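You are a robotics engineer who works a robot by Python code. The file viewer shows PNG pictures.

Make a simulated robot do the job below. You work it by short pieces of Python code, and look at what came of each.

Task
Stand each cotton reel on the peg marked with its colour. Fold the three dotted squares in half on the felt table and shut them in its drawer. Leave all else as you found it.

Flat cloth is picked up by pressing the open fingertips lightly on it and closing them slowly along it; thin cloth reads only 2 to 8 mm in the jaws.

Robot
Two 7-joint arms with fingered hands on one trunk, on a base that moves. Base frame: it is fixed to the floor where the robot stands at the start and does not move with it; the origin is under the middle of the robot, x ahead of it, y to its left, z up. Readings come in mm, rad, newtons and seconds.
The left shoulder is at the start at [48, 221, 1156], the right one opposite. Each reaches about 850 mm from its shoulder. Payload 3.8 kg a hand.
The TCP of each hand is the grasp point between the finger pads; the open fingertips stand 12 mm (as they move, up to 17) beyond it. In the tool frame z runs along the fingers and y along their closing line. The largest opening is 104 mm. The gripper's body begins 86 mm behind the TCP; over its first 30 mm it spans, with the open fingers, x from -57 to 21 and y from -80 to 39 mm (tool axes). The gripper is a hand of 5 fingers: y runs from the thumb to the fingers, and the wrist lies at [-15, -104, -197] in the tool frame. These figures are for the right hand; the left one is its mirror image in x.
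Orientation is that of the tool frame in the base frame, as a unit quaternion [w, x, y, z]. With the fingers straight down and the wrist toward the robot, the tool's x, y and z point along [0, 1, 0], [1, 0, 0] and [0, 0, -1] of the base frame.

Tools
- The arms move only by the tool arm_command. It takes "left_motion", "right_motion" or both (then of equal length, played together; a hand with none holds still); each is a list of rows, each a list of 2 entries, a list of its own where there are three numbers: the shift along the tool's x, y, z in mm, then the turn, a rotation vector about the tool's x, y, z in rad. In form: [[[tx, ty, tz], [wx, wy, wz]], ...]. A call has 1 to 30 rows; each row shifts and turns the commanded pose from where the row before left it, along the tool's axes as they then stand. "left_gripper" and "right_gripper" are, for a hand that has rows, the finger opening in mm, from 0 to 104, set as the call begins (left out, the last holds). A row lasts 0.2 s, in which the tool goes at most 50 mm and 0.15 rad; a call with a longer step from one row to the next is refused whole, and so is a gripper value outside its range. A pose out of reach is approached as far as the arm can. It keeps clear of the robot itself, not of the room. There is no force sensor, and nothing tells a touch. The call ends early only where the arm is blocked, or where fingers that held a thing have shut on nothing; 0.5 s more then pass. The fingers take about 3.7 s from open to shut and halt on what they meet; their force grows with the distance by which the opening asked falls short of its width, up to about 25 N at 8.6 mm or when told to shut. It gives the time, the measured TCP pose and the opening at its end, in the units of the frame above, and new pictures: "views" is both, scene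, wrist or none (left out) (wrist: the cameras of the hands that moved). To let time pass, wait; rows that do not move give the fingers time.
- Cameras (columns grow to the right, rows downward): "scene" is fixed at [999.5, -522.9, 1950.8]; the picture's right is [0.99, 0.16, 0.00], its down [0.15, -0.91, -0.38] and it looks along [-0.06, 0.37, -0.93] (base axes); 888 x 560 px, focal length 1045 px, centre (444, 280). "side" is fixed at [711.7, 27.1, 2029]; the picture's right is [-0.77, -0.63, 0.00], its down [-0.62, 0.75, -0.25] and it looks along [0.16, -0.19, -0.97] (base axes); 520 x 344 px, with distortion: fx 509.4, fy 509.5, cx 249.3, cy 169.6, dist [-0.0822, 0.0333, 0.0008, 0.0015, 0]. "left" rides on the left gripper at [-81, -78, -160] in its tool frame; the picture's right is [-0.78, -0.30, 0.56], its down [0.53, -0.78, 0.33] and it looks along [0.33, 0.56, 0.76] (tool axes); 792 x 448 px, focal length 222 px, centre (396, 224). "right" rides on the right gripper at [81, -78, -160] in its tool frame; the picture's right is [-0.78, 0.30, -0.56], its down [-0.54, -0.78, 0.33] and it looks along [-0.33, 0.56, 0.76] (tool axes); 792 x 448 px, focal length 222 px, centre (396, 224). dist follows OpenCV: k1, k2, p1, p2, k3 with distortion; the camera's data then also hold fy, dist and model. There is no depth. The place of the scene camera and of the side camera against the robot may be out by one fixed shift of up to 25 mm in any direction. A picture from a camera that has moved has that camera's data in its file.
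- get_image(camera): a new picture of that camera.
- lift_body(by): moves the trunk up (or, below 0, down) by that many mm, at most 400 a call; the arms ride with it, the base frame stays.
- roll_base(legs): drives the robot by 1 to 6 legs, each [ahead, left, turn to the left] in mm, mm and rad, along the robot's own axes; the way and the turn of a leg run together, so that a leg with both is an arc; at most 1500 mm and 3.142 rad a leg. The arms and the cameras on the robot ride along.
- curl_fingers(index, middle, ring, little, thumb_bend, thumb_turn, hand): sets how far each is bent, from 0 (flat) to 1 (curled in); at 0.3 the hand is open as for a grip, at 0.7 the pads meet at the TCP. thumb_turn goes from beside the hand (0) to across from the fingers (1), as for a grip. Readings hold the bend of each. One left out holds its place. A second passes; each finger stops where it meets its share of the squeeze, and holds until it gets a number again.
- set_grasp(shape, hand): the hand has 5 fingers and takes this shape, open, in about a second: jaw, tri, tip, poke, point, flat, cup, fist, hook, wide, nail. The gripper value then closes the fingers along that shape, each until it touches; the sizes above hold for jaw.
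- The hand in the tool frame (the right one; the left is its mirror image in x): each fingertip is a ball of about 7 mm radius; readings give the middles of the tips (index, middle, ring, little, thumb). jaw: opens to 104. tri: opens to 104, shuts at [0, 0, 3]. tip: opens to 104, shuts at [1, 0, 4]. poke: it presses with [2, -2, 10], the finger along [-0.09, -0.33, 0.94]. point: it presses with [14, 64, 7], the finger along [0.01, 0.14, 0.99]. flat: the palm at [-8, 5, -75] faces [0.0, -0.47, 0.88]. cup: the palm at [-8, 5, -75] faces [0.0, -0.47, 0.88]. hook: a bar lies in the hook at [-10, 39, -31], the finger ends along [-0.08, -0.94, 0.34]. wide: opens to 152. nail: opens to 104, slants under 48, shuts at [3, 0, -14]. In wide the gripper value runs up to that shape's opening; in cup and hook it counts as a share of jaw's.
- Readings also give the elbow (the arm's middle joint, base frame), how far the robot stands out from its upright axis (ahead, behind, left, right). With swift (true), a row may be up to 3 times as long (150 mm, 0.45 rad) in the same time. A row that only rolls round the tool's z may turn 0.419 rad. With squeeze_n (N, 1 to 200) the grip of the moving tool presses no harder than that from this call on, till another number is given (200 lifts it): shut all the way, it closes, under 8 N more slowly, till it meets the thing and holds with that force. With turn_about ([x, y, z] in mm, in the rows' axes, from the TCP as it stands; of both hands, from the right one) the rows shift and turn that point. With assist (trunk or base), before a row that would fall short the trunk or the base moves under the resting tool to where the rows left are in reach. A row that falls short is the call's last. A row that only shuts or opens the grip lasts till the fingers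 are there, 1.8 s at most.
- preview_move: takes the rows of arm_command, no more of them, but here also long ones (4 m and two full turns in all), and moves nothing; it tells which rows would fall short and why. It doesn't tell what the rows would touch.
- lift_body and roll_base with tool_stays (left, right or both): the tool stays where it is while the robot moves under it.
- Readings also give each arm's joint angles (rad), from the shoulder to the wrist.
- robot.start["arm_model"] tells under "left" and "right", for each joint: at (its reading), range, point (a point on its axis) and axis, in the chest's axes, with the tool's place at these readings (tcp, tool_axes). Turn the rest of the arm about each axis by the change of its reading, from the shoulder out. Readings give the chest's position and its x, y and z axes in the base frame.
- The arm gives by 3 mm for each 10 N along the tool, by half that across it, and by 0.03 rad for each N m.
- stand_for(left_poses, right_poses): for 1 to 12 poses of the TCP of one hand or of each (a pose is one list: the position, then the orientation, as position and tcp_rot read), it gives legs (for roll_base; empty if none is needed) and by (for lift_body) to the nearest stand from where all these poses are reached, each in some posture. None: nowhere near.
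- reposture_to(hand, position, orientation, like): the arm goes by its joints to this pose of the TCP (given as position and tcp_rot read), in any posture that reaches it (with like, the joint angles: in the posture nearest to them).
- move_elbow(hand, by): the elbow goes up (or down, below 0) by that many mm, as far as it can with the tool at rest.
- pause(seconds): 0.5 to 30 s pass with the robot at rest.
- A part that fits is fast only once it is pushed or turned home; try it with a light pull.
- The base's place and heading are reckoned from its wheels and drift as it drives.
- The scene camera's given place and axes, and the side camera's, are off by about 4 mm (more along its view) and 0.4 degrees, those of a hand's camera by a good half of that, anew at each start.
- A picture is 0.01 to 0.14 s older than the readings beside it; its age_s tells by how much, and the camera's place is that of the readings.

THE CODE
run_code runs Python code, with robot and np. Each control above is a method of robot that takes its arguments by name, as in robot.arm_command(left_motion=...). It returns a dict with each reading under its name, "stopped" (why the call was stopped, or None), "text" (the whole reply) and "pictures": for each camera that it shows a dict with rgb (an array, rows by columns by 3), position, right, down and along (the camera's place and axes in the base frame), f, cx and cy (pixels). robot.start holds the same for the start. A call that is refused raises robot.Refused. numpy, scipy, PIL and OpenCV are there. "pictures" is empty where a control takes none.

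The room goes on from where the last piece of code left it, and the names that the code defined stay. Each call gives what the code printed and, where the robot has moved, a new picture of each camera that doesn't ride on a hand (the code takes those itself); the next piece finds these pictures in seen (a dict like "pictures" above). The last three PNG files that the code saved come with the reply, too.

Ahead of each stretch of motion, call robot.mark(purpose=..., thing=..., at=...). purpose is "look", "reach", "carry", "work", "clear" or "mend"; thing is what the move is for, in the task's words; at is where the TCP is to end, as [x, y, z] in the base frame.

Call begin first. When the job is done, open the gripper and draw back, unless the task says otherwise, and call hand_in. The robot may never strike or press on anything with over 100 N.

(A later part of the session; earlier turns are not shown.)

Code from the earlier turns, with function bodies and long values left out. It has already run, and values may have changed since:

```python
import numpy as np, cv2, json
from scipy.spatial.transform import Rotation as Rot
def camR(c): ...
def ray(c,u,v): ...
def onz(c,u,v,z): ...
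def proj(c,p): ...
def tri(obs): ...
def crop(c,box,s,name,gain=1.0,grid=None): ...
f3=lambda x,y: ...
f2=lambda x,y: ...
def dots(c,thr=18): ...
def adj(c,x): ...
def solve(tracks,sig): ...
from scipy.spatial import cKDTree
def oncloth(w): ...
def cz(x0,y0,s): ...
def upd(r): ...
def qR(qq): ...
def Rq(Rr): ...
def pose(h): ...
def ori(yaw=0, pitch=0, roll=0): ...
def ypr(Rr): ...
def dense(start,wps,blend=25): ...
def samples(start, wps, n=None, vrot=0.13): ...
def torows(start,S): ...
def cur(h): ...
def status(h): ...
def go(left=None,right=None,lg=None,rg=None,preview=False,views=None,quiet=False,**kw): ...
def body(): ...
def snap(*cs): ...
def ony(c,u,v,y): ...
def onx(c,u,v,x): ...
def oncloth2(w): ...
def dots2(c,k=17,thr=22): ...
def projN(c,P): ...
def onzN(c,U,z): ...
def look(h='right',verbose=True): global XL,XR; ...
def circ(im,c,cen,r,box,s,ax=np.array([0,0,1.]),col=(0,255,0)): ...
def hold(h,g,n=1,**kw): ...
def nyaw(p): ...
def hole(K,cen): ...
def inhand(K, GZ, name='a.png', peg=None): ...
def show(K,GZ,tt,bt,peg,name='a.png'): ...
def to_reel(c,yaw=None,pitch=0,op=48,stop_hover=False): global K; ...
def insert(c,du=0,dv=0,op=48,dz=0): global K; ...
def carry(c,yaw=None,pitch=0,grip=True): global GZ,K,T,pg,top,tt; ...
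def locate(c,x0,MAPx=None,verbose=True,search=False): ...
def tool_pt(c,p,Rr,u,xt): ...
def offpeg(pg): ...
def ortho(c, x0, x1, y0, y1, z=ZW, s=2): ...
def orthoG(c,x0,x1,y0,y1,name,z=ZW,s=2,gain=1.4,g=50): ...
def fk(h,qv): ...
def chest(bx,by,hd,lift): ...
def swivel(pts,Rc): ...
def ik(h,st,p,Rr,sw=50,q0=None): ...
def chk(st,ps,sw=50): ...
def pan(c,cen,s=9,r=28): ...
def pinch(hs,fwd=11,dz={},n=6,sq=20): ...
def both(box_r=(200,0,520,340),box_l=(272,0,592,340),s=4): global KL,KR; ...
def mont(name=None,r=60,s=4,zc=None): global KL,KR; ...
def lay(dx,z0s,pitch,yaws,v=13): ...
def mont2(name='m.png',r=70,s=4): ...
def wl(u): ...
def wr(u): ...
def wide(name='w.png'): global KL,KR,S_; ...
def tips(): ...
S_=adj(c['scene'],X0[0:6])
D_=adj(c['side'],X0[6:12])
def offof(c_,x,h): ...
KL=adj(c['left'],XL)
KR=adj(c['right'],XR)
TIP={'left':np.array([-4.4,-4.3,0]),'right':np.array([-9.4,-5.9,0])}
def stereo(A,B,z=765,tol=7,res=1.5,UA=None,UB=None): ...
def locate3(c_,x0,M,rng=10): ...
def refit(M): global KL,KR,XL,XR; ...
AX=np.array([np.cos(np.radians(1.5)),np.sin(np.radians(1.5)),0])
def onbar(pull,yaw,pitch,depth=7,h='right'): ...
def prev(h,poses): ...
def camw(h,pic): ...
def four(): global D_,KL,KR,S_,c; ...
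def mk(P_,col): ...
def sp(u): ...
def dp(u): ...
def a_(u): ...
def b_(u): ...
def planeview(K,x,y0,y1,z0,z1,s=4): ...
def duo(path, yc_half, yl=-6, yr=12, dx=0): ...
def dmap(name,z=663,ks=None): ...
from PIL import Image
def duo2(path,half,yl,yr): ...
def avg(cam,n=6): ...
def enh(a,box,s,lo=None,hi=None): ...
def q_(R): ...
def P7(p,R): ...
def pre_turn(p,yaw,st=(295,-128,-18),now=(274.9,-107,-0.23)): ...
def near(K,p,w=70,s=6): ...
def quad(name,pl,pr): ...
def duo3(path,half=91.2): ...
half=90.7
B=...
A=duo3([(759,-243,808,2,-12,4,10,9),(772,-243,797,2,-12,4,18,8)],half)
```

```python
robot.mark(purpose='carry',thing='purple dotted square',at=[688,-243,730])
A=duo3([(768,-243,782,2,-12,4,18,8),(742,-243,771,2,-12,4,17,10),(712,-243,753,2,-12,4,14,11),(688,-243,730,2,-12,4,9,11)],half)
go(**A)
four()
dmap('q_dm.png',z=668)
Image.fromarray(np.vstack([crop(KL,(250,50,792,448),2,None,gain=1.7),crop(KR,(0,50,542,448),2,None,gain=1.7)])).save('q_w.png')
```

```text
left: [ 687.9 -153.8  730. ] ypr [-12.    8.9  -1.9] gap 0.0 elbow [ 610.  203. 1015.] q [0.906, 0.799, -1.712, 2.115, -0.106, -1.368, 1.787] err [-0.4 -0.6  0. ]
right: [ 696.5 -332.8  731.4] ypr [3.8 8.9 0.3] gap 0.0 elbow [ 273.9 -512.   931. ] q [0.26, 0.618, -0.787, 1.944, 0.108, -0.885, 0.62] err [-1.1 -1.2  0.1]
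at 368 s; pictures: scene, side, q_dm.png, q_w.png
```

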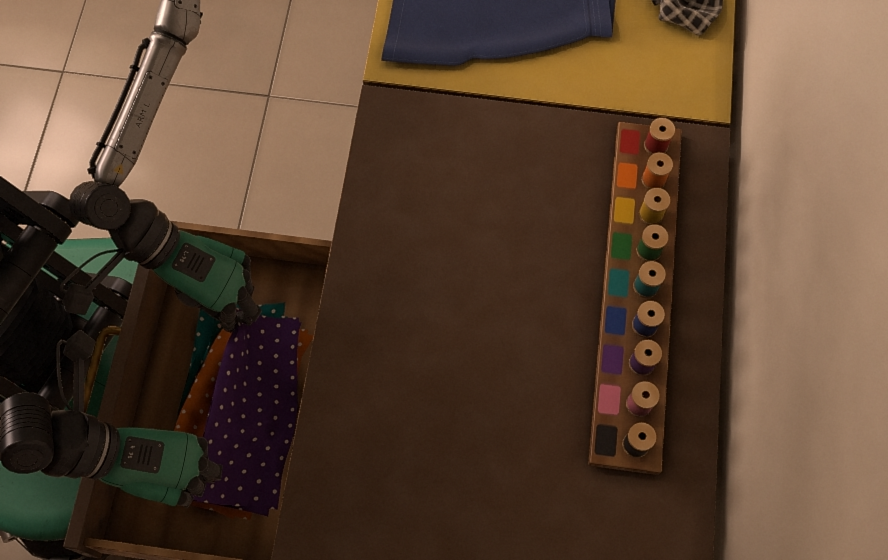

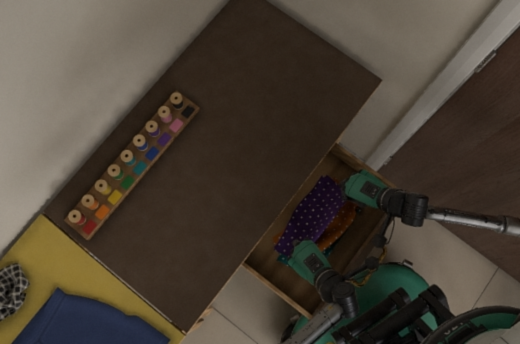

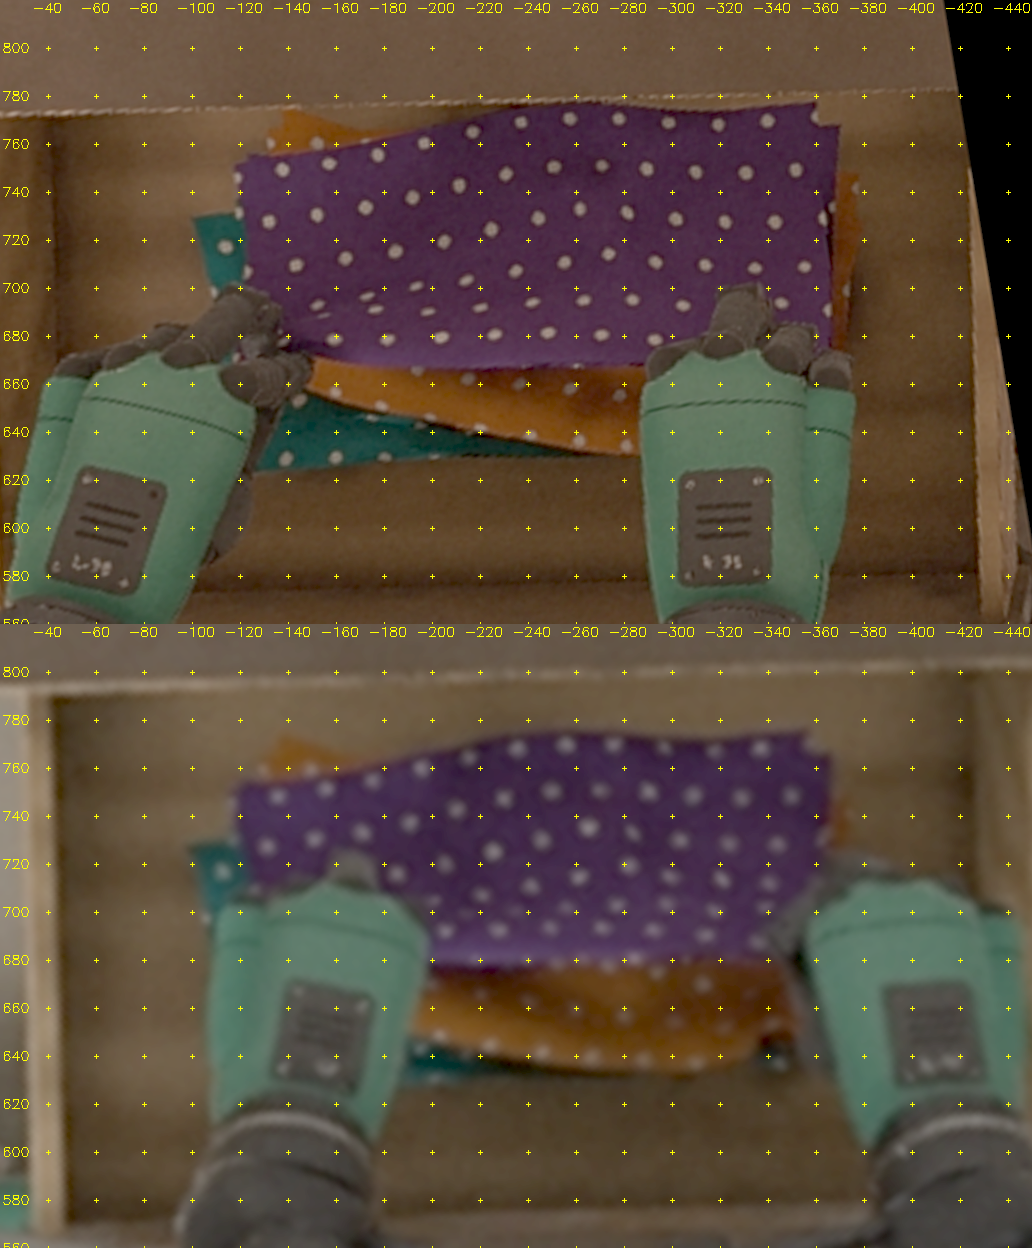

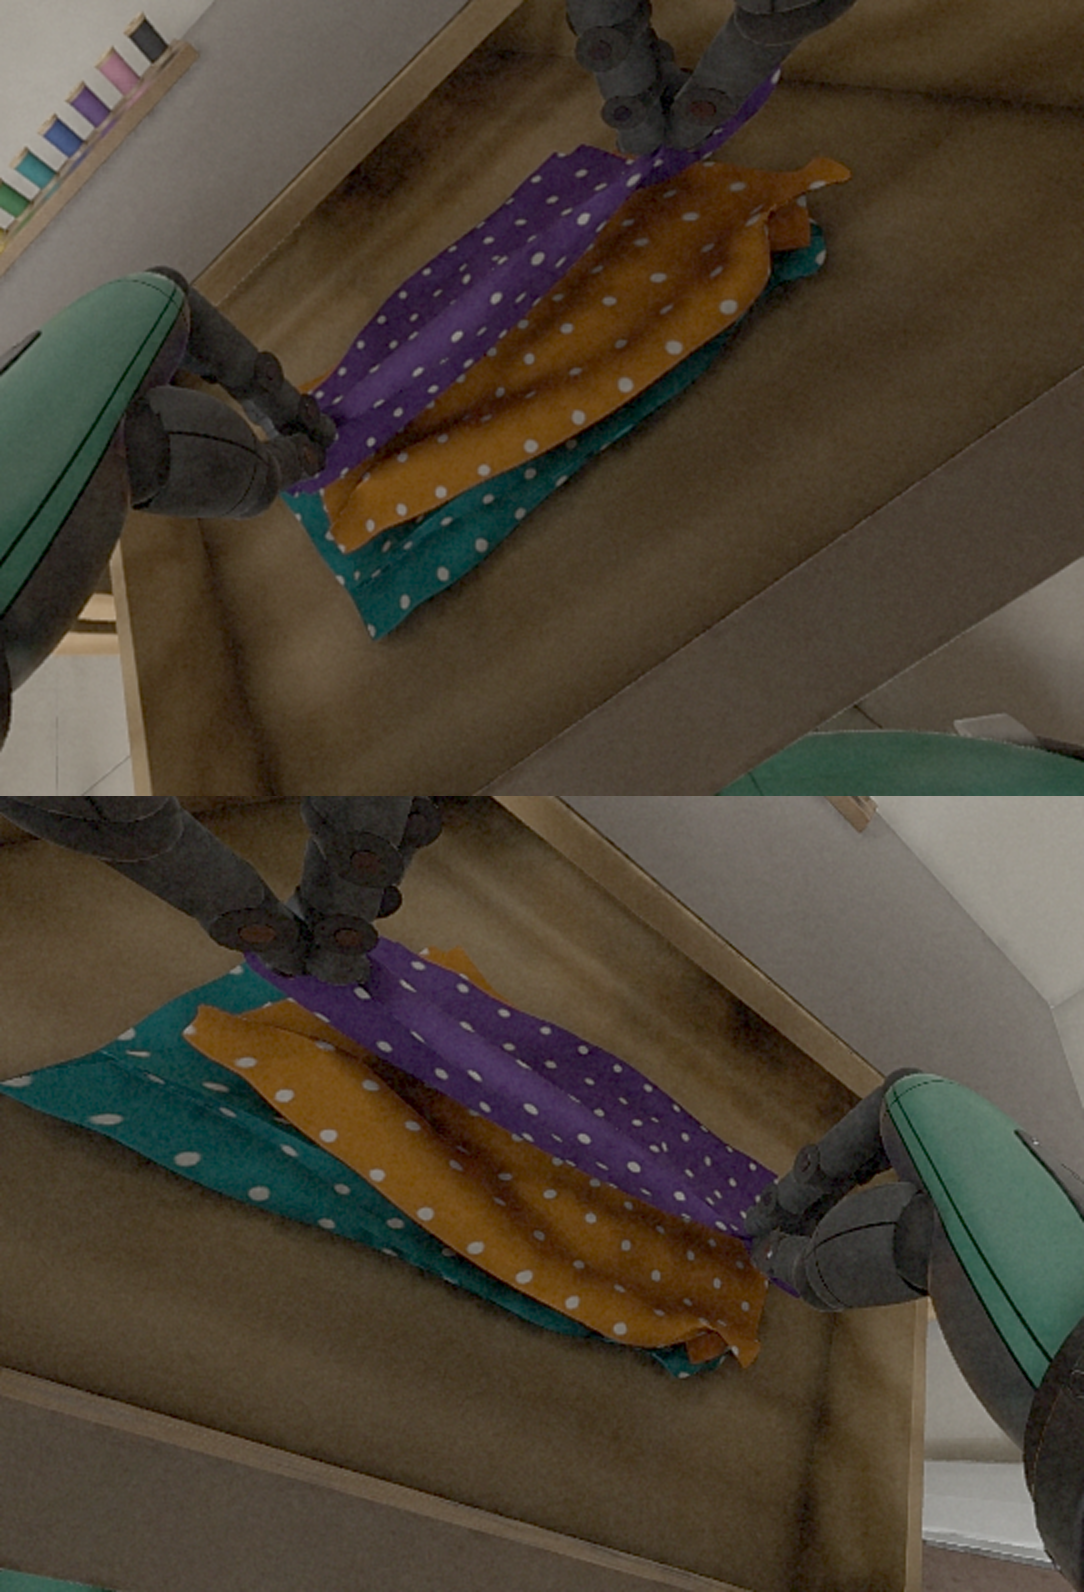

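```python
robot.mark(purpose='carry',thing='purple dotted square',at=[660,-243,699])
A=duo3([(671,-243,712,5,-11,4,4,9),(660,-243,698,7,-10,4,0,7)],half-0.2)
go(**A,preview=True,quiet=True)
go(**A)
four()
dmap('r_dm.png',z=672)
Image.fromarray(np.vstack([crop(KL,(250,50,792,448),2,None,gain=1.7),crop(KR,(0,50,542,448),2,None,gain=1.7)])).save('r_w.png')
print(robot.start['arm_model']['left']['range'],robot.start['arm_model']['right']['range'])
```

```text
6 rows; every row is in reach
left fingertips at the last pose, as now bent (base frame): [[652.0, -161.0, 697.0], [662.0, -146.0, 694.0], [656.0, -126.0, 764.0], [656.0, -114.0, 767.0], [649.0, -152.0, 694.0]]
right fingertips at the last pose, as now bent (base frame): [[674.0, -324.0, 697.0], [676.0, -341.0, 695.0], [672.0, -357.0, 764.0], [671.0, -369.0, 769.0], [665.0, -334.0, 696.0]]
left: [ 655.5 -154.3  698.2] ypr [-9.9  0.1 -2.2] gap 0.0 elbow [ 608.   191.8 1005. ] q [0.876, 0.752, -1.716, 2.063, 0.024, -1.36, 1.805] err [ 0.2 -0.9  0.2]
right: [ 674.7 -332.2  699.8] ypr [ 3.9 -0.2  0.3] gap 0.0 elbow [ 281.9 -509.1  930.2] q [0.29, 0.599, -0.822, 1.883, 0.206, -0.981, 0.571] err [ 0.1 -0.8  0.5]
[[-1.15192, 2.96706], [-0.40143, 2.56563], [-2.56563, 2.56563], [0.03491, 2.51327], [-2.86234, 2.86234], [-2.00713, 2.00713], [-3.00197, 3.00197]] [[-1.15192, 2.96706], [-0.40143, 2.56563], [-2.56563, 2.56563], [0.03491, 2.51327], [-2.86234, 2.86234], [-2.00713, 2.00713], [-3.00197, 3.00197]]
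at 370 s; pictures: scene, side, r_dm.png, r_w.png
```

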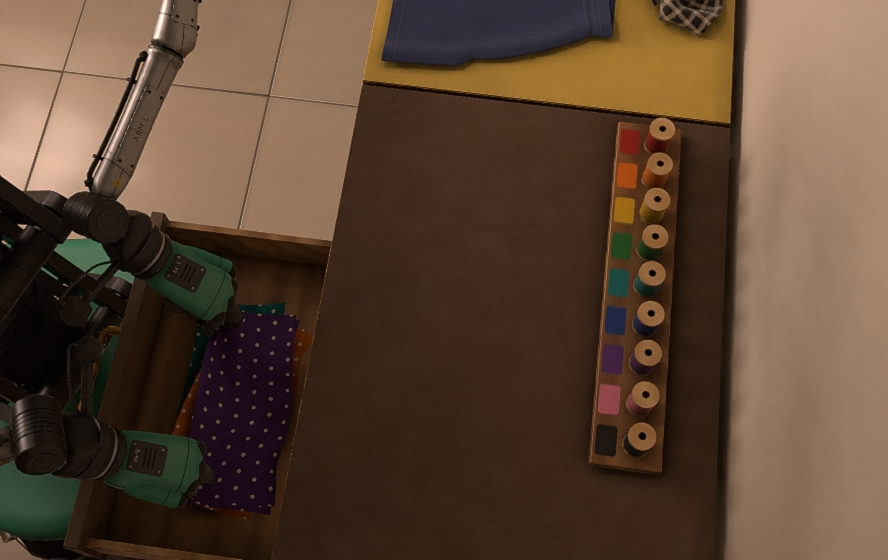

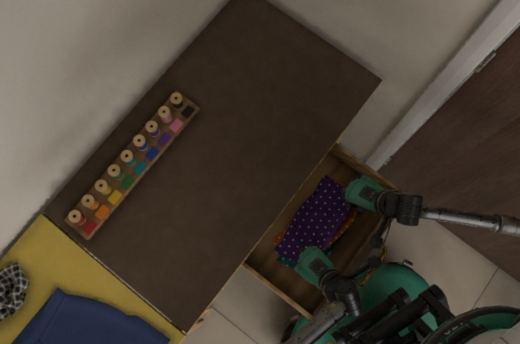

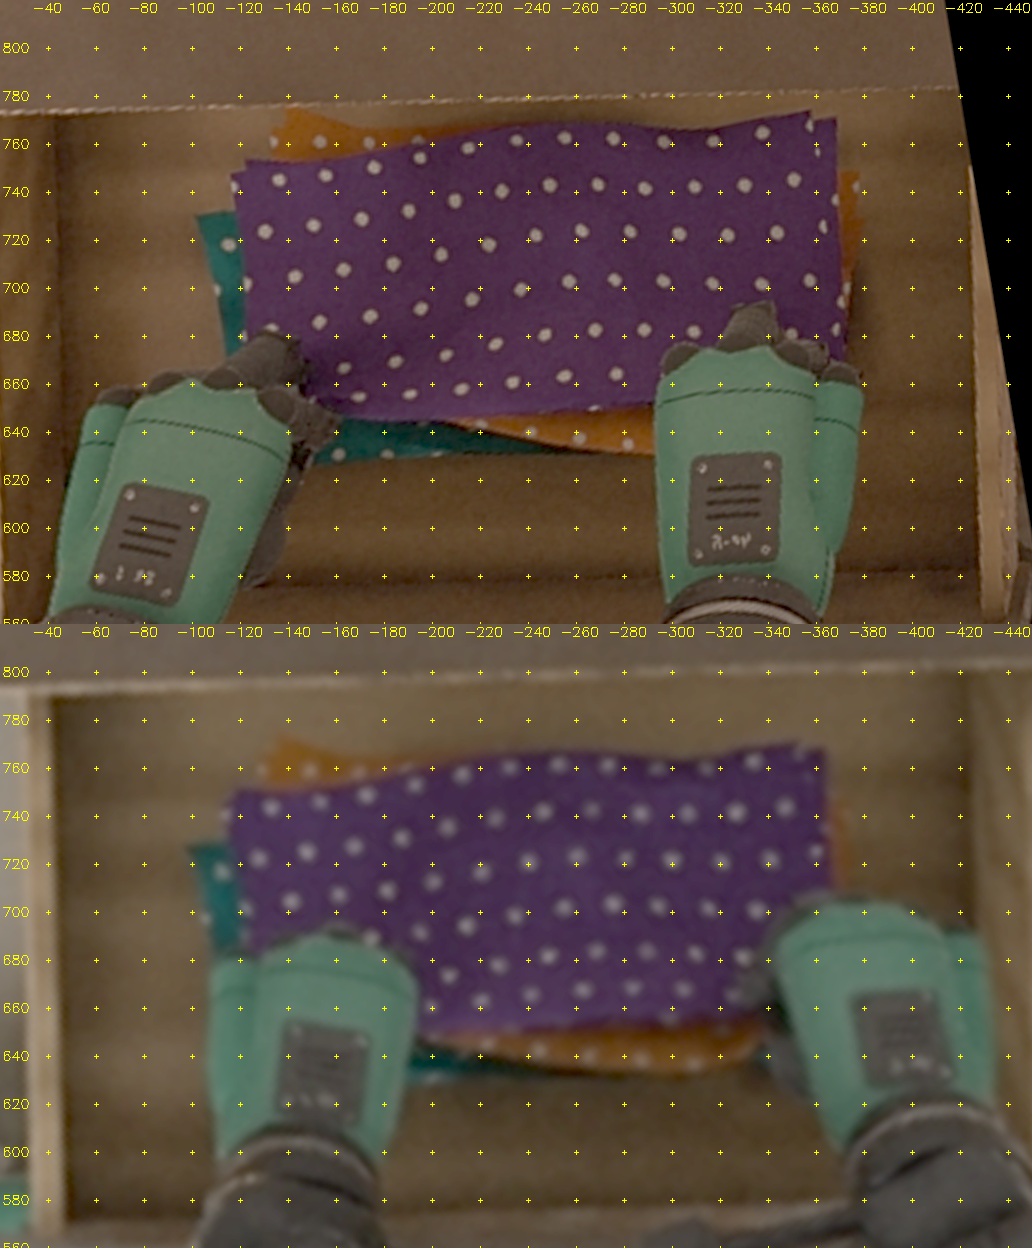

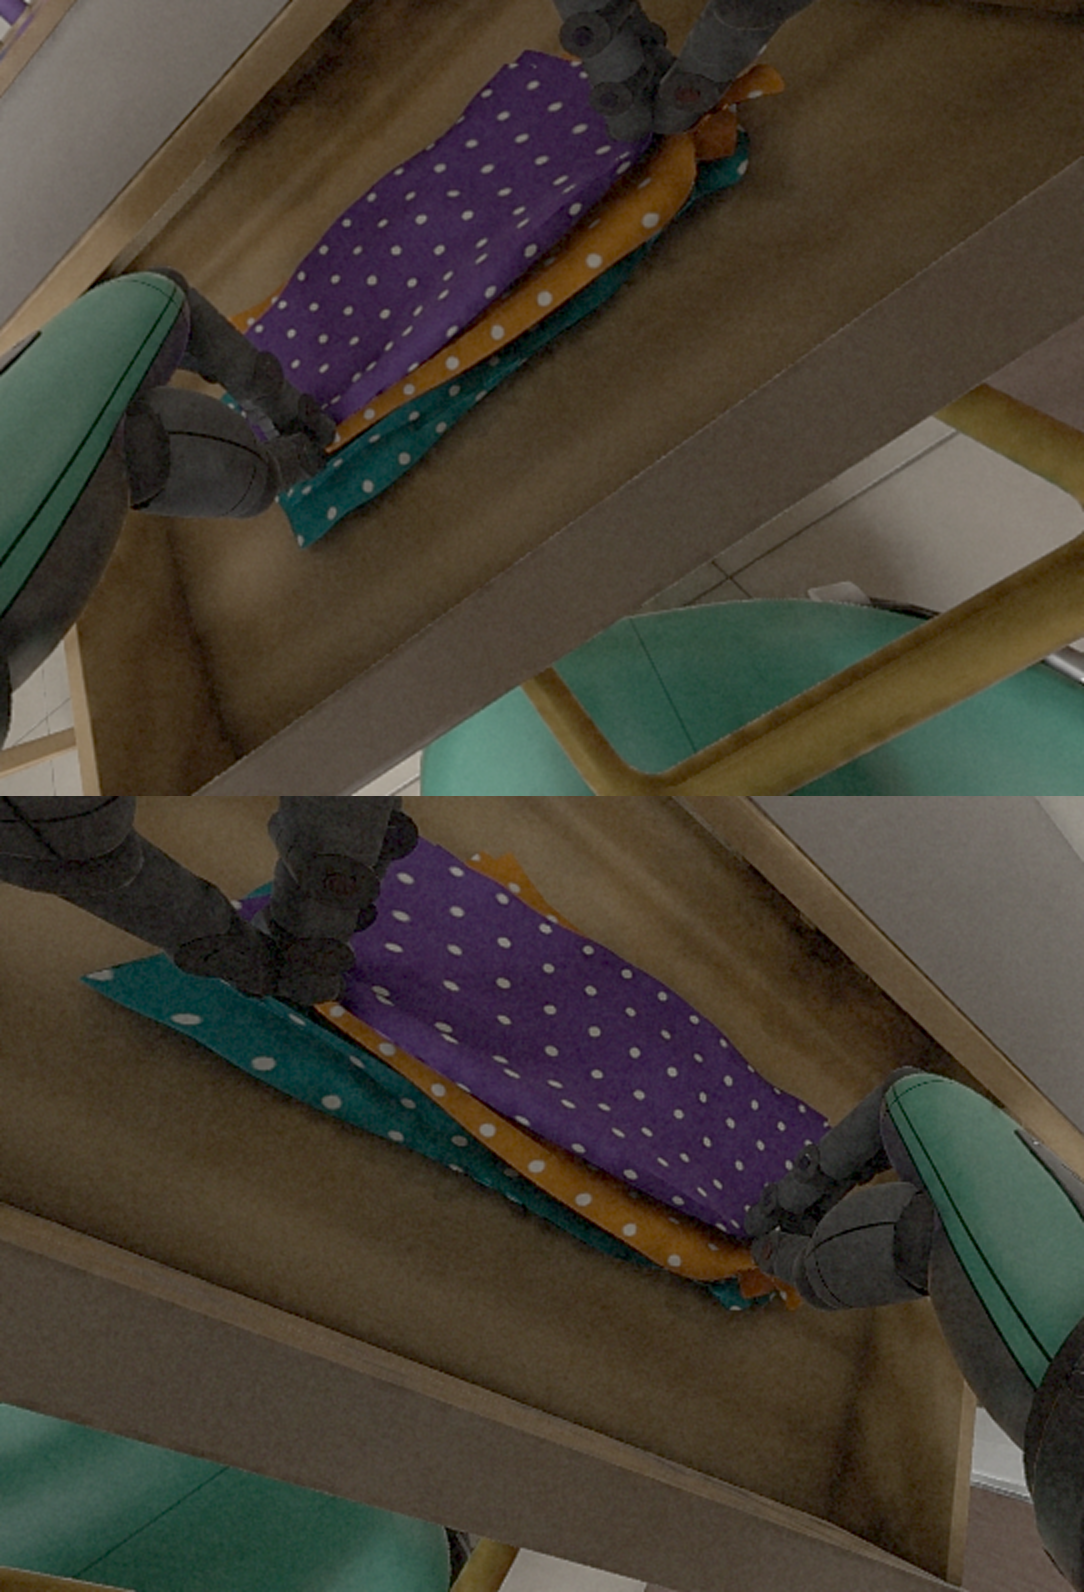

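```python
robot.mark(purpose='clear',thing='purple dotted square',at=[650,-350,790])
def W_(h,p,*o): return (np.array(p,float)-TIP[h],ori(*o))
A=dict(left=[(*W_('left',(649,-152,698),-10,0,-2),1.2),(*W_('left',(644,-151.5,699),-10,-2,-2),3),(*W_('left',(646,-151,720),-10,-2,-2),7),(*W_('left',(680,-135,780),-12,0,-1),22),(*W_('left',(720,-95,830),-14,4,0),26)],
       right=[(*W_('right',(661,-333.5,699),4,0),1.8),(*W_('right',(654,-334,700),4,-2),3),(*W_('right',(656,-334,721),4,-2),7),(*W_('right',(654,-340,762),6,6),15),(*W_('right',(630,-356,785),8,16),13)])
go(**A,lg=20,rg=20,preview=True,quiet=True)
go(**A,lg=20,rg=20)
four()
dmap('s_dm.png',z=672)
Image.fromarray(np.vstack([crop(KL,(250,50,792,448),2,None,gain=1.7),crop(KR,(0,50,542,448),2,None,gain=1.7)])).save('s_w.png')
body()
```

```text
15 rows; every row is in reach
left fingertips at the last pose, as now bent (base frame): [[719.0, -104.0, 828.0], [730.0, -89.0, 827.0], [720.0, -70.0, 896.0], [721.0, -58.0, 900.0], [716.0, -94.0, 826.0]]
right fingertips at the last pose, as now bent (base frame): [[637.0, -346.0, 782.0], [641.0, -363.0, 782.0], [620.0, -382.0, 847.0], [618.0, -395.0, 851.0], [630.0, -357.0, 779.0]]
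left: [723.3 -96.9 830.3] ypr [-13.9   3.8   0.2] gap 21.8 elbow [ 602.9  267.  1088.9] q [1.091, 1.108, -1.553, 2.368, 0.291, -1.325, 1.527] err [ 1.  -1.   0.3]
right: [ 637.2 -354.1  785.1] ypr [ 7.9 15.8  0.2] gap 21.0 elbow [ 206.  -561.   981.1] q [0.035, 0.911, -0.656, 2.257, 0.07, -0.749, 0.712] err [-0.4 -0.2  0.1]
{'time_s': 373.3, 'robot x, y, heading': [293.5, -127.6, -0.314], 'stands out': [460.0, 360.0, 530.0, 520.0], 'chest position': [296.3, -126.8, 1179.7], 'chest axes': [[0.9455, -0.3062, -0.1113], [0.3081, 0.9514, -0.0001], [0.1059, -0.0342, 0.9938]], 'trunk travel left (down, up)': [-252.0, 205.0]}
at 373 s; pictures: scene, side, s_dm.png, s_w.png
```

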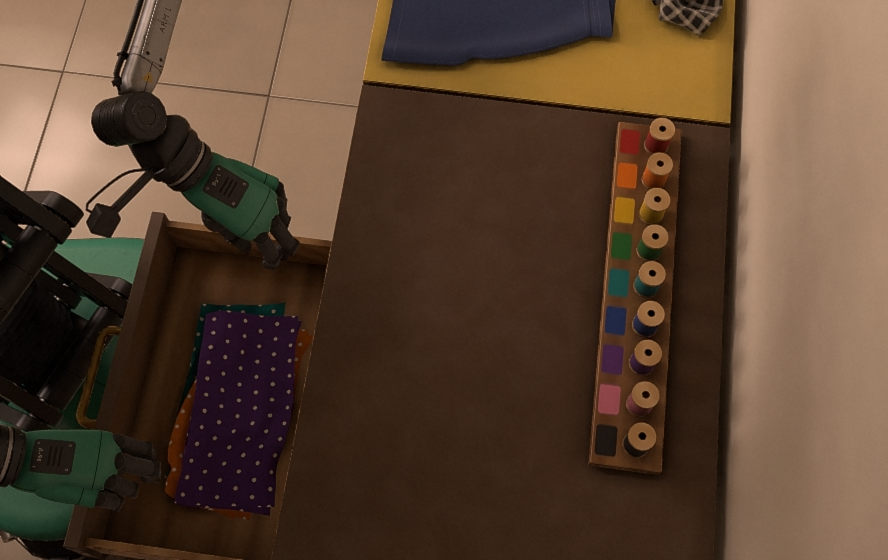

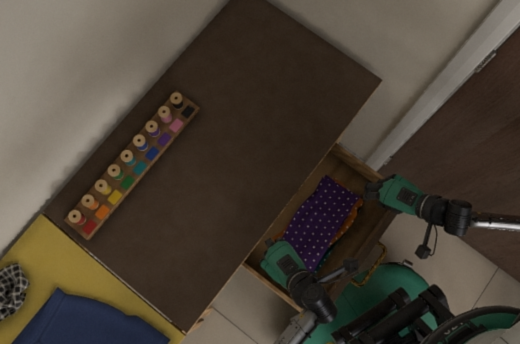

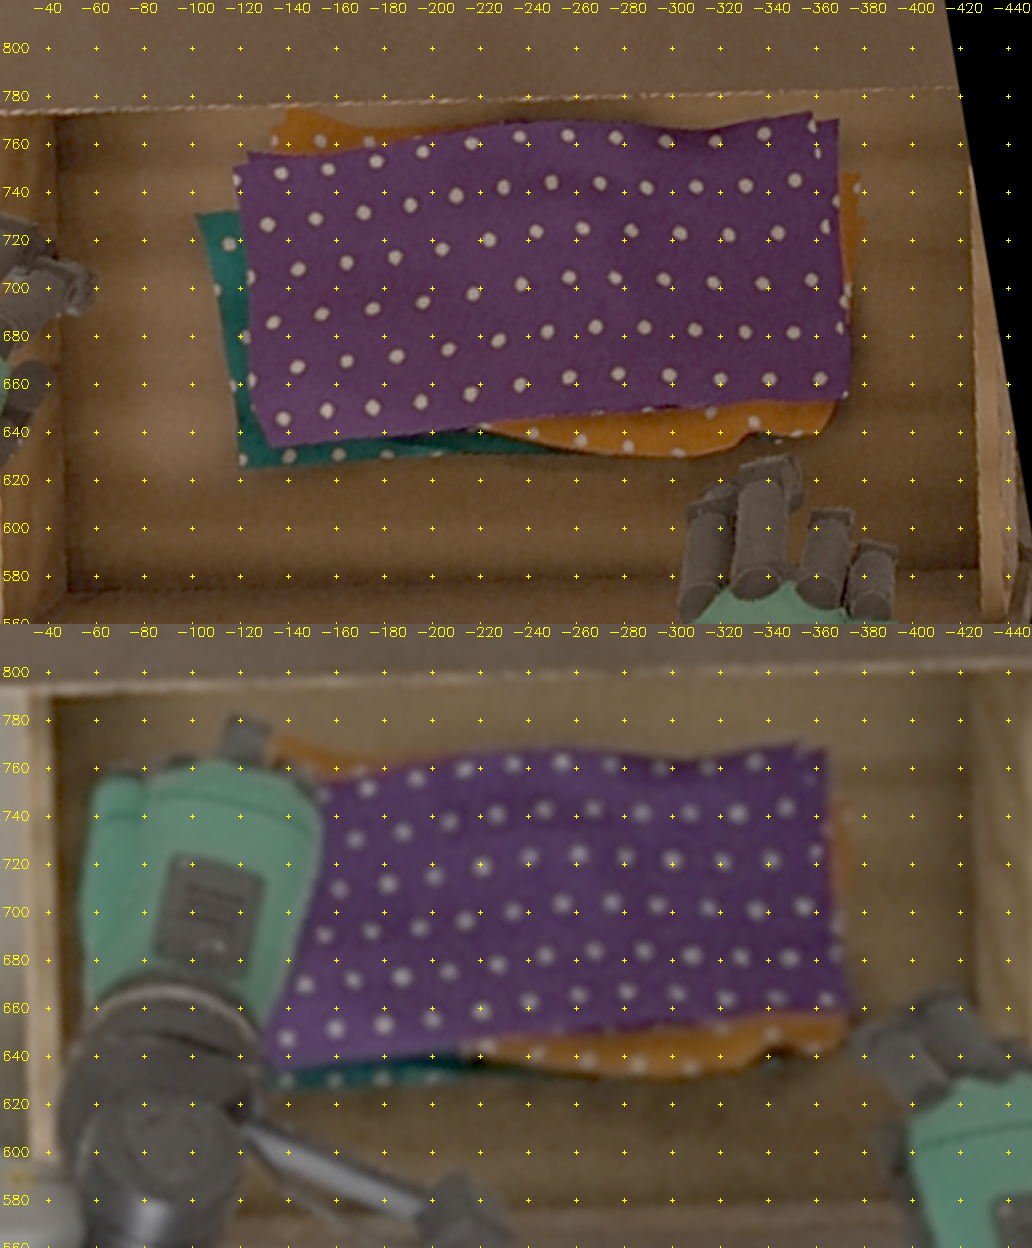

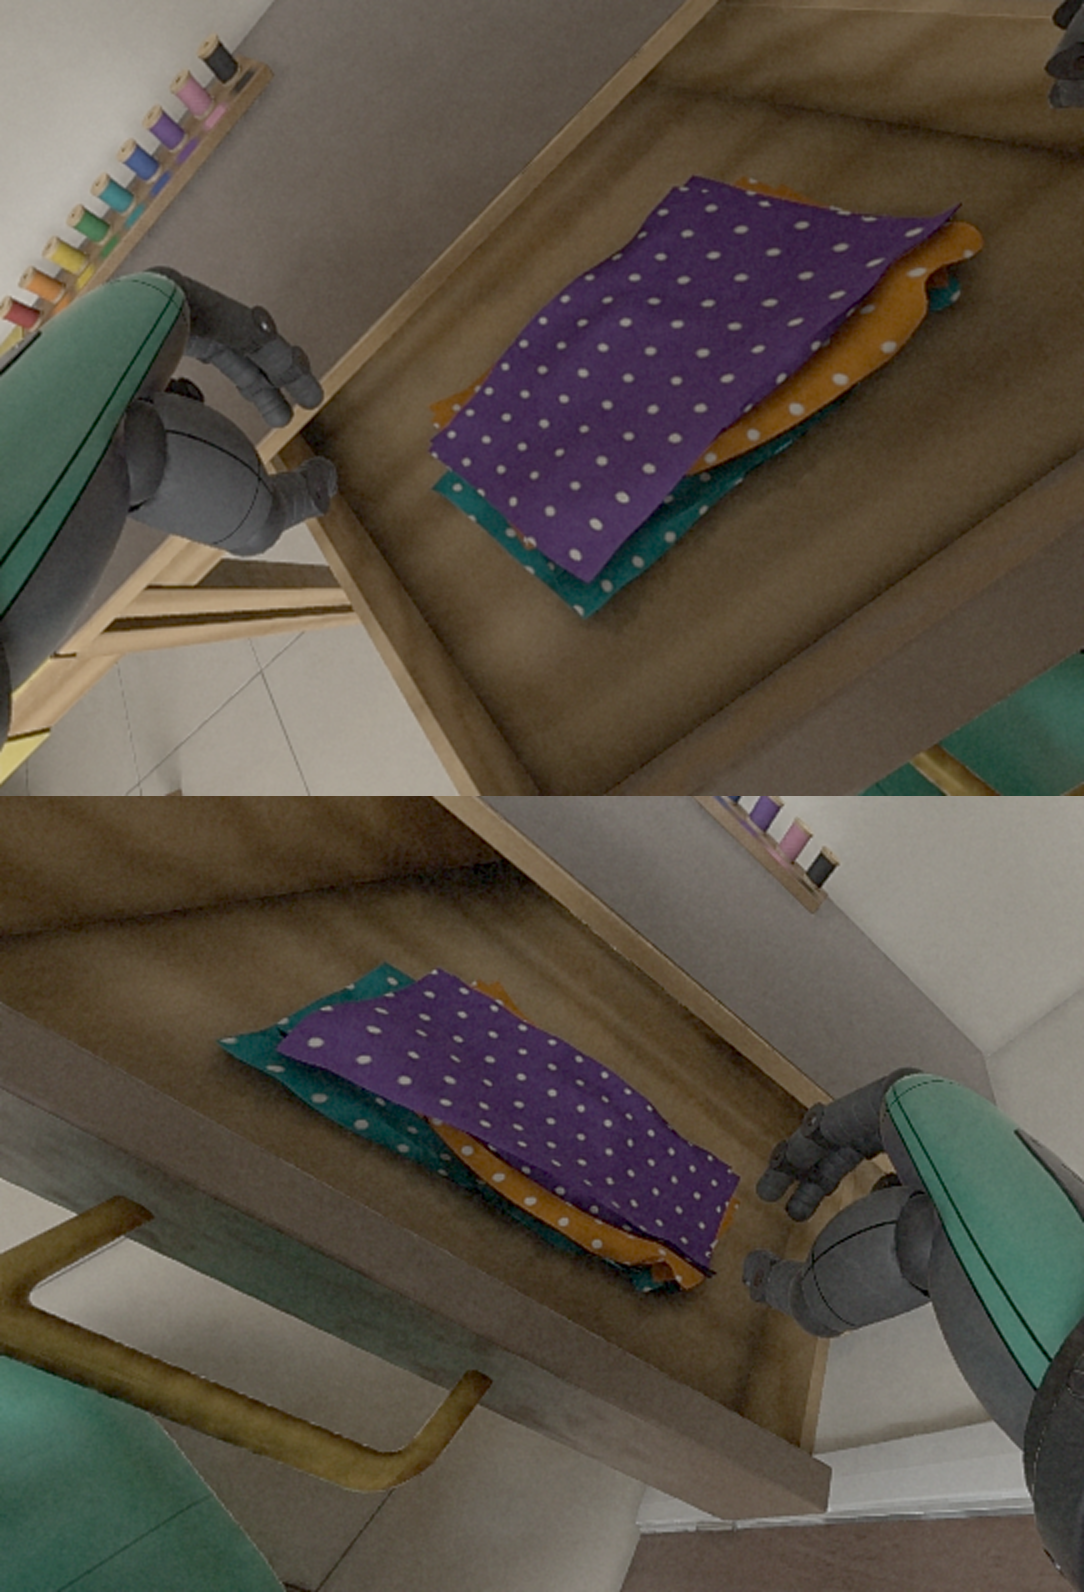

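```python
print(tri([(KL,543.5,341),(KR,139,176)]),tri([(KL,730,152.5),(KR,357.5,288.5)]))
UL=dots2(KL); US=dots2(S_); WL_=onzN(KL,UL,680); WS=onzN(S_,US,680); P_=[]
for u,w in zip(UL,WL_):
    if not(625<w[0]<775 and -375<w[1]<-120): continue
    for j in cKDTree(WS).query_ball_point(w,12):
        p,e=tri([(KL,*u),(S_,*US[j])])
        if max(e)<1.5 and 655<p[2]<720: P_.append(p)
P_=np.array(P_); print(len(P_),P_[np.argsort(-P_[:,2])[:6]].round())
a=crop(avg('scene',4),(0,160,200,520),3,None,gain=2,grid=20); b=crop(avg('side',4),(320,224,500,344),6,None,gain=2,grid=20)
im=np.zeros((1080,600+1080,3),np.uint8); im[:,:600]=a; im[:720,600:]=b; Image.fromarray(im).save('t1.png')
Image.fromarray(crop(KR,(0,0,792,448),2,None,gain=1.8)).save('t2.png')
```

```text
(array([ 633.1, -133.8,  675.7]), [0.1, 0.1]) (array([ 658.9, -373.9,  686.2]), [0.3, 0.3])
67 [[ 639. -190.  701.]
 [ 714. -150.  697.]
 [ 647. -247.  696.]
 [ 732. -137.  694.]
 [ 687. -353.  691.]
 [ 649. -337.  690.]]
at 373 s; pictures: t1.png, t2.png
```

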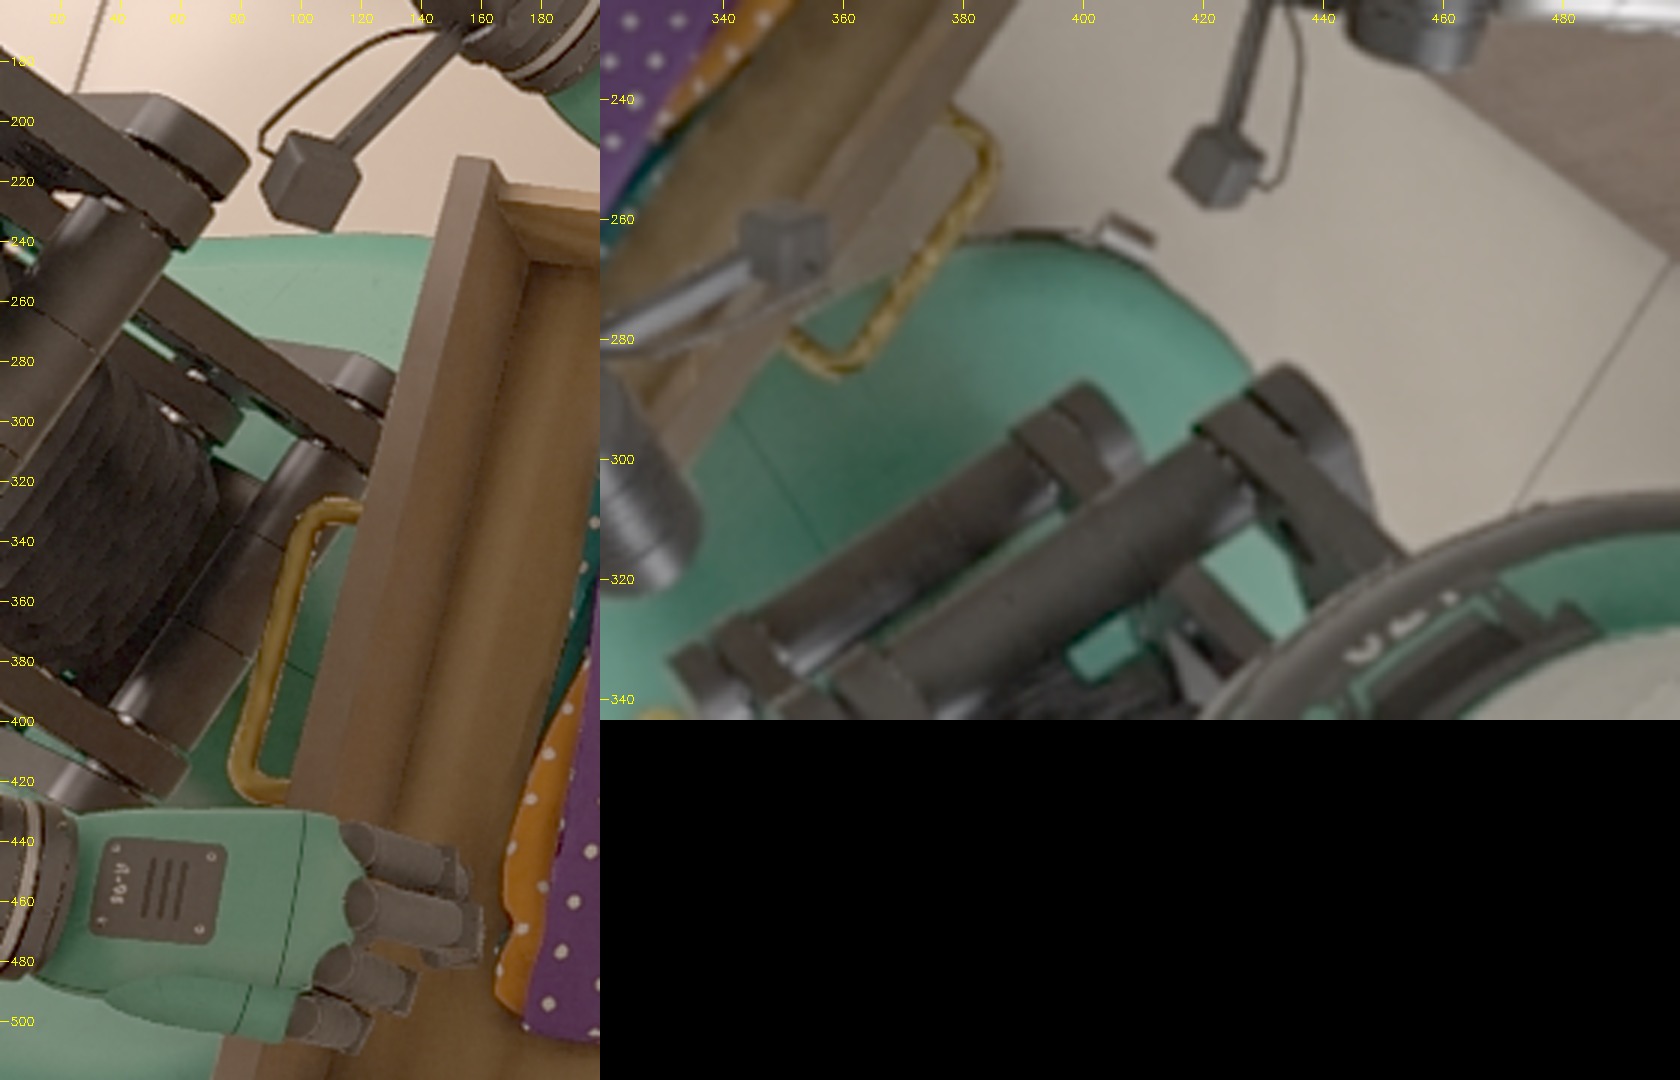

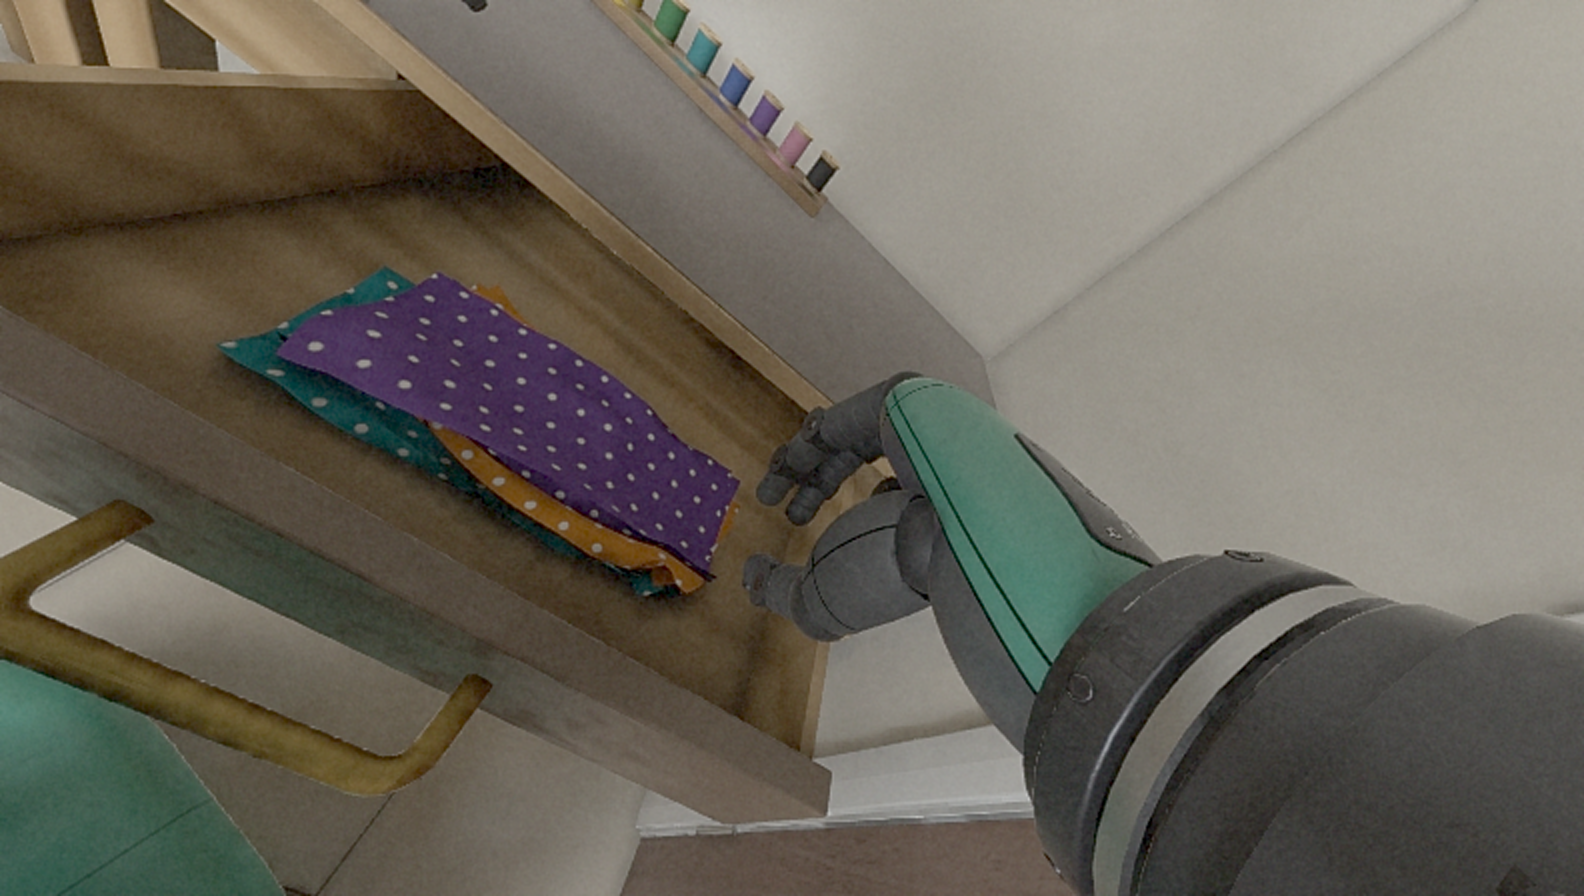

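```python
k1=tri([(S_,60,419),(D_,391,293)]); k2=tri([(S_,67,236),(D_,361,332)]); k3=tri([(S_,80,216),(D_,351,338)]); print(k1,k2,k3)
KC=onz(D_,434,285,k2[0][2]); print('upper right corner',KC)
Rb=Rot.from_euler('z',18,degrees=True)
for p in(k1[0],k2[0],k3[0],KC): print(Rb.apply(p-[293.5,-127.6,0]).round())
# outer face of the drawer front at its top, from the scene camera
for uv in[(152,212),(65,544)]: print(onz(S_,*uv,735).round(1))
for y,yw,pt in[(-350,8,35),(-370,8,35),(-370,5,45)]:
    p=np.array([540,y,698.]); R=ori(yw,pt)
    print((y,yw,pt),'cam',Rb.apply(p+R.apply([81,-78,-160])-[293.5,-127.6,0]).round(),'wrist',Rb.apply(p+R.apply([-15,-104,-197])-[293.5,-127.6,0]).round())
chk((293.5,-127.6,-18,20),[('over','right',(570,-368,775),(8,27)),('behind','right',(528,-370,745),(8,36)),('touch','right',(540,-370,698),(8,40)),('mid','right',(680,-366,698),(5,45)),('end','right',(805,-363,695),(3,50))])
```

```text
(array([ 400.8, -257.9,  458.3]), [2.1, 2.1]) (array([461.2, -85.6, 748.5]), [0.8, 0.8]) (array([472.5, -58.9, 754.9]), [0.4, 0.4])
upper right corner [ 386.  -289.6  748.5]
[142. -91. 458.]
[146.  92. 749.]
[149. 121. 755.]
[ 138. -126.  749.]
[552.2 -30.7 735. ]
[ 563.6 -445.3  735. ]
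(-350, 8, 35) cam [ 128. -131.  784.] wrist [ 132. -236.  800.]
(-370, 8, 35) cam [ 134. -150.  784.] wrist [ 138. -255.  800.]
(-370, 5, 45) cam [ 123. -146.  756.] wrist [ 119. -251.  764.]
stand (293.5, -127.6, -18, 20)
  over    r err 0 d 309 sw 50 elbow [  87. -496.  995.] q [-0.62, 0.75, -0.23, 2.3, -0.19, -0.3, 0.61]
  behind  r err 0 d 348 sw 50 elbow [  41. -412.  998.] q [-0.83, 0.46, -0.08, 2.15, -0.61, 0.15, 0.79]
  touch   r err 0 d 408 sw 50 elbow [  68. -418.  971.] q [-0.68, 0.46, -0.18, 1.91, -0.11, 0.31, 0.29]
  mid     r err 0 d 465 sw 50 elbow [ 204. -499.  932.] q [-0.03, 0.64, -0.75, 1.65, 1.2, 0.43, -0.71]
  end     r err 0 d 545 sw 50 elbow [ 323. -474.  919.] q [0.39, 0.43, -0.97, 1.2, 1.2, 0.53, -0.56]
at 373 s; pictures: none, as the robot has not moved
```

```python
def onx(K,u,v,x):
    a=onz(K,u,v,700); b=onz(K,u,v,600); t=(x-a[0])/(b[0]-a[0]); return a+t*(b-a)
print(onx(KR,730/2,822/2,563.6).round(),onx(KR,829/2,813/2,563.6).round(),ony(KR,730/2,822/2,-445.3).round(),ony(KR,829/2,813/2,-445.3).round())
FR=lambda y:552.2+(-30.7-y)*(563.6-552.2)/414.6      # outer face x of the open drawer front
def push(s,yaw,pitch,y=-392,z=681,tip=(-2.5,52,4)):
    # fingertips' front s mm along the drawer axis beyond the open front's face
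    R=ori(yaw,pitch); p=np.array([FR(y)-7,y,z])+s*AX-R.apply(tip); return p-TIP['right'],R
print(AX,FR(-392))
path=[(*W_('right',(570,-378,772),8,23),22),(*W_('right',(510,-394,752),8,26),22),(*push(-22,7,24,z=725),18),(*push(-12,6,23),16)]
chk((293.5,-127.6,-18,20),[(str(i),'right',p,tuple(ypr(R)[:2])) for i,(p,R,_) in enumerate(path)]+[('p%d'%s,'right',push(s,yw,pt)[0],(yw,pt)) for s,yw,pt in[(120,4,24),(255,2,26)]])
for p,R,_ in path: print((p+TIP['right']).round(),'cam local',Rb.apply(p+TIP['right']+R.apply([81,-78,-160])-[293.5,-127.6,0]).round())
go(right=path+[(*push(120,4,24),40),(*push(255,2,26),40)],rg=90,preview=True,quiet=True)
```

```text
[ 564. -457.  641.] [ 564. -456.  727.] [ 559. -445.  662.] [ 559. -445.  740.]
[1. 0. 0.] 562.1344428364689
stand (293.5, -127.6, -18, 20)
  0       r err 0 d 309 sw 50 elbow [ 100. -502.  989.] q [-0.55, 0.75, -0.23, 2.3, 0.02, -0.41, 0.44]
  1       r err 0 d 316 sw 50 elbow [  35. -406. 1003.] q [-0.86, 0.43, 0.04, 2.28, 1.03, -0.26, -0.82]
  2       r err 0 d 347 sw 50 elbow [  34. -364.  997.] q [-0.87, 0.29, 0.07, 2.15, 1.36, -0.32, -1.27]
  3       r err 0 d 387 sw 50 elbow [  53. -393.  979.] q [-0.76, 0.37, -0.05, 2.0, 1.45, -0.18, -1.32]
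  p120    r err 0 d 430 sw 50 elbow [ 176. -502.  944.] q [-0.16, 0.68, -0.58, 1.81, -0.59, -0.28, 1.1]
  p255    r err 0 d 507 sw 50 elbow [ 303. -497.  927.] q [0.35, 0.53, -0.88, 1.43, -0.55, -0.33, 1.24]
[ 570. -378.  772.] cam local [ 184. -139.  889.]
[ 510. -394.  752.] cam local [ 127. -175.  862.]
[ 484. -396.  708.] cam local [ 106. -181.  822.]
[ 494. -395.  664.] cam local [ 117. -173.  781.]
19 rows; every row is in reach
right fingertips at the last pose, as now bent (base frame): [[786.0, -373.0, 666.0], [786.0, -391.0, 666.0], [739.0, -409.0, 709.0], [736.0, -420.0, 714.0], [754.0, -383.0, 651.0]]
at 373 s; pictures: scene, side
```

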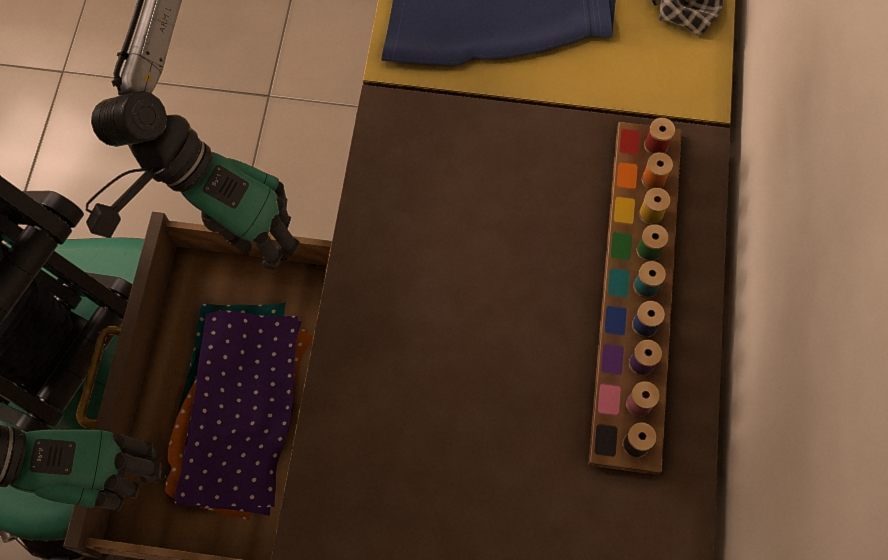

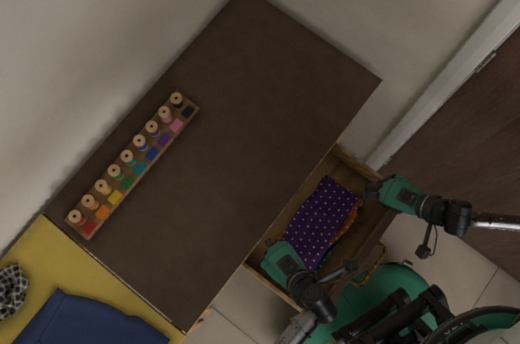

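```python
path=[(*W_('right',(570,-378,774),7,20),22),(*W_('right',(510,-394,754),6,22),22),(*push(-22,5,20,z=725),17),(*push(-10,4,18),15)]
go(right=path,rg=90,preview=True,quiet=True)
robot.mark(purpose='reach',thing='drawer',at=[float(v) for v in (path[-1][0]+TIP['right']).round()])
go(right=path,rg=90)
tips(); four(); body()
Image.fromarray(crop(KR,(0,0,792,448),2,None,gain=1.8)).save('u1.png')
Image.fromarray(crop(KL,(250,0,792,448),2,None,gain=1.8)).save('u2.png')
```

```text
12 rows; every row is in reach
right fingertips at the last pose, as now bent (base frame): [[518.0, -381.0, 671.0], [520.0, -399.0, 671.0], [480.0, -418.0, 720.0], [478.0, -429.0, 726.0], [485.0, -393.0, 661.0]]
right: [ 501.2 -391.5  669.7] ypr [ 3.8 17.9  0.1] gap 91.2 elbow [  74.2 -489.  1002.1] q [-0.696, 0.742, -0.271, 2.086, -0.625, -0.232, 1.037] err [-0.8 -0.3  1. ]
left [722.7 -96.8 830.1] 21.8 [[735.0, -109.0, 827.3], [739.3, -91.4, 826.6], [703.2, -91.9, 826.1]]
right [ 501.2 -391.5  669.7] 91.2 [[544.8, -380.0, 682.6], [544.5, -398.7, 681.6], [444.5, -396.0, 651.5]]
{'time_s': 376.1, 'robot x, y, heading': [293.4, -127.6, -0.314], 'stands out': [450.0, 360.0, 530.0, 490.0], 'chest position': [296.0, -126.7, 1179.5], 'chest axes': [[0.9455, -0.3062, -0.1112], [0.3081, 0.9514, 0.0], [0.1058, -0.0342, 0.9938]], 'trunk travel left (down, up)': [-252.0, 205.0]}
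at 376 s; pictures: scene, side, u1.png, u2.png
```

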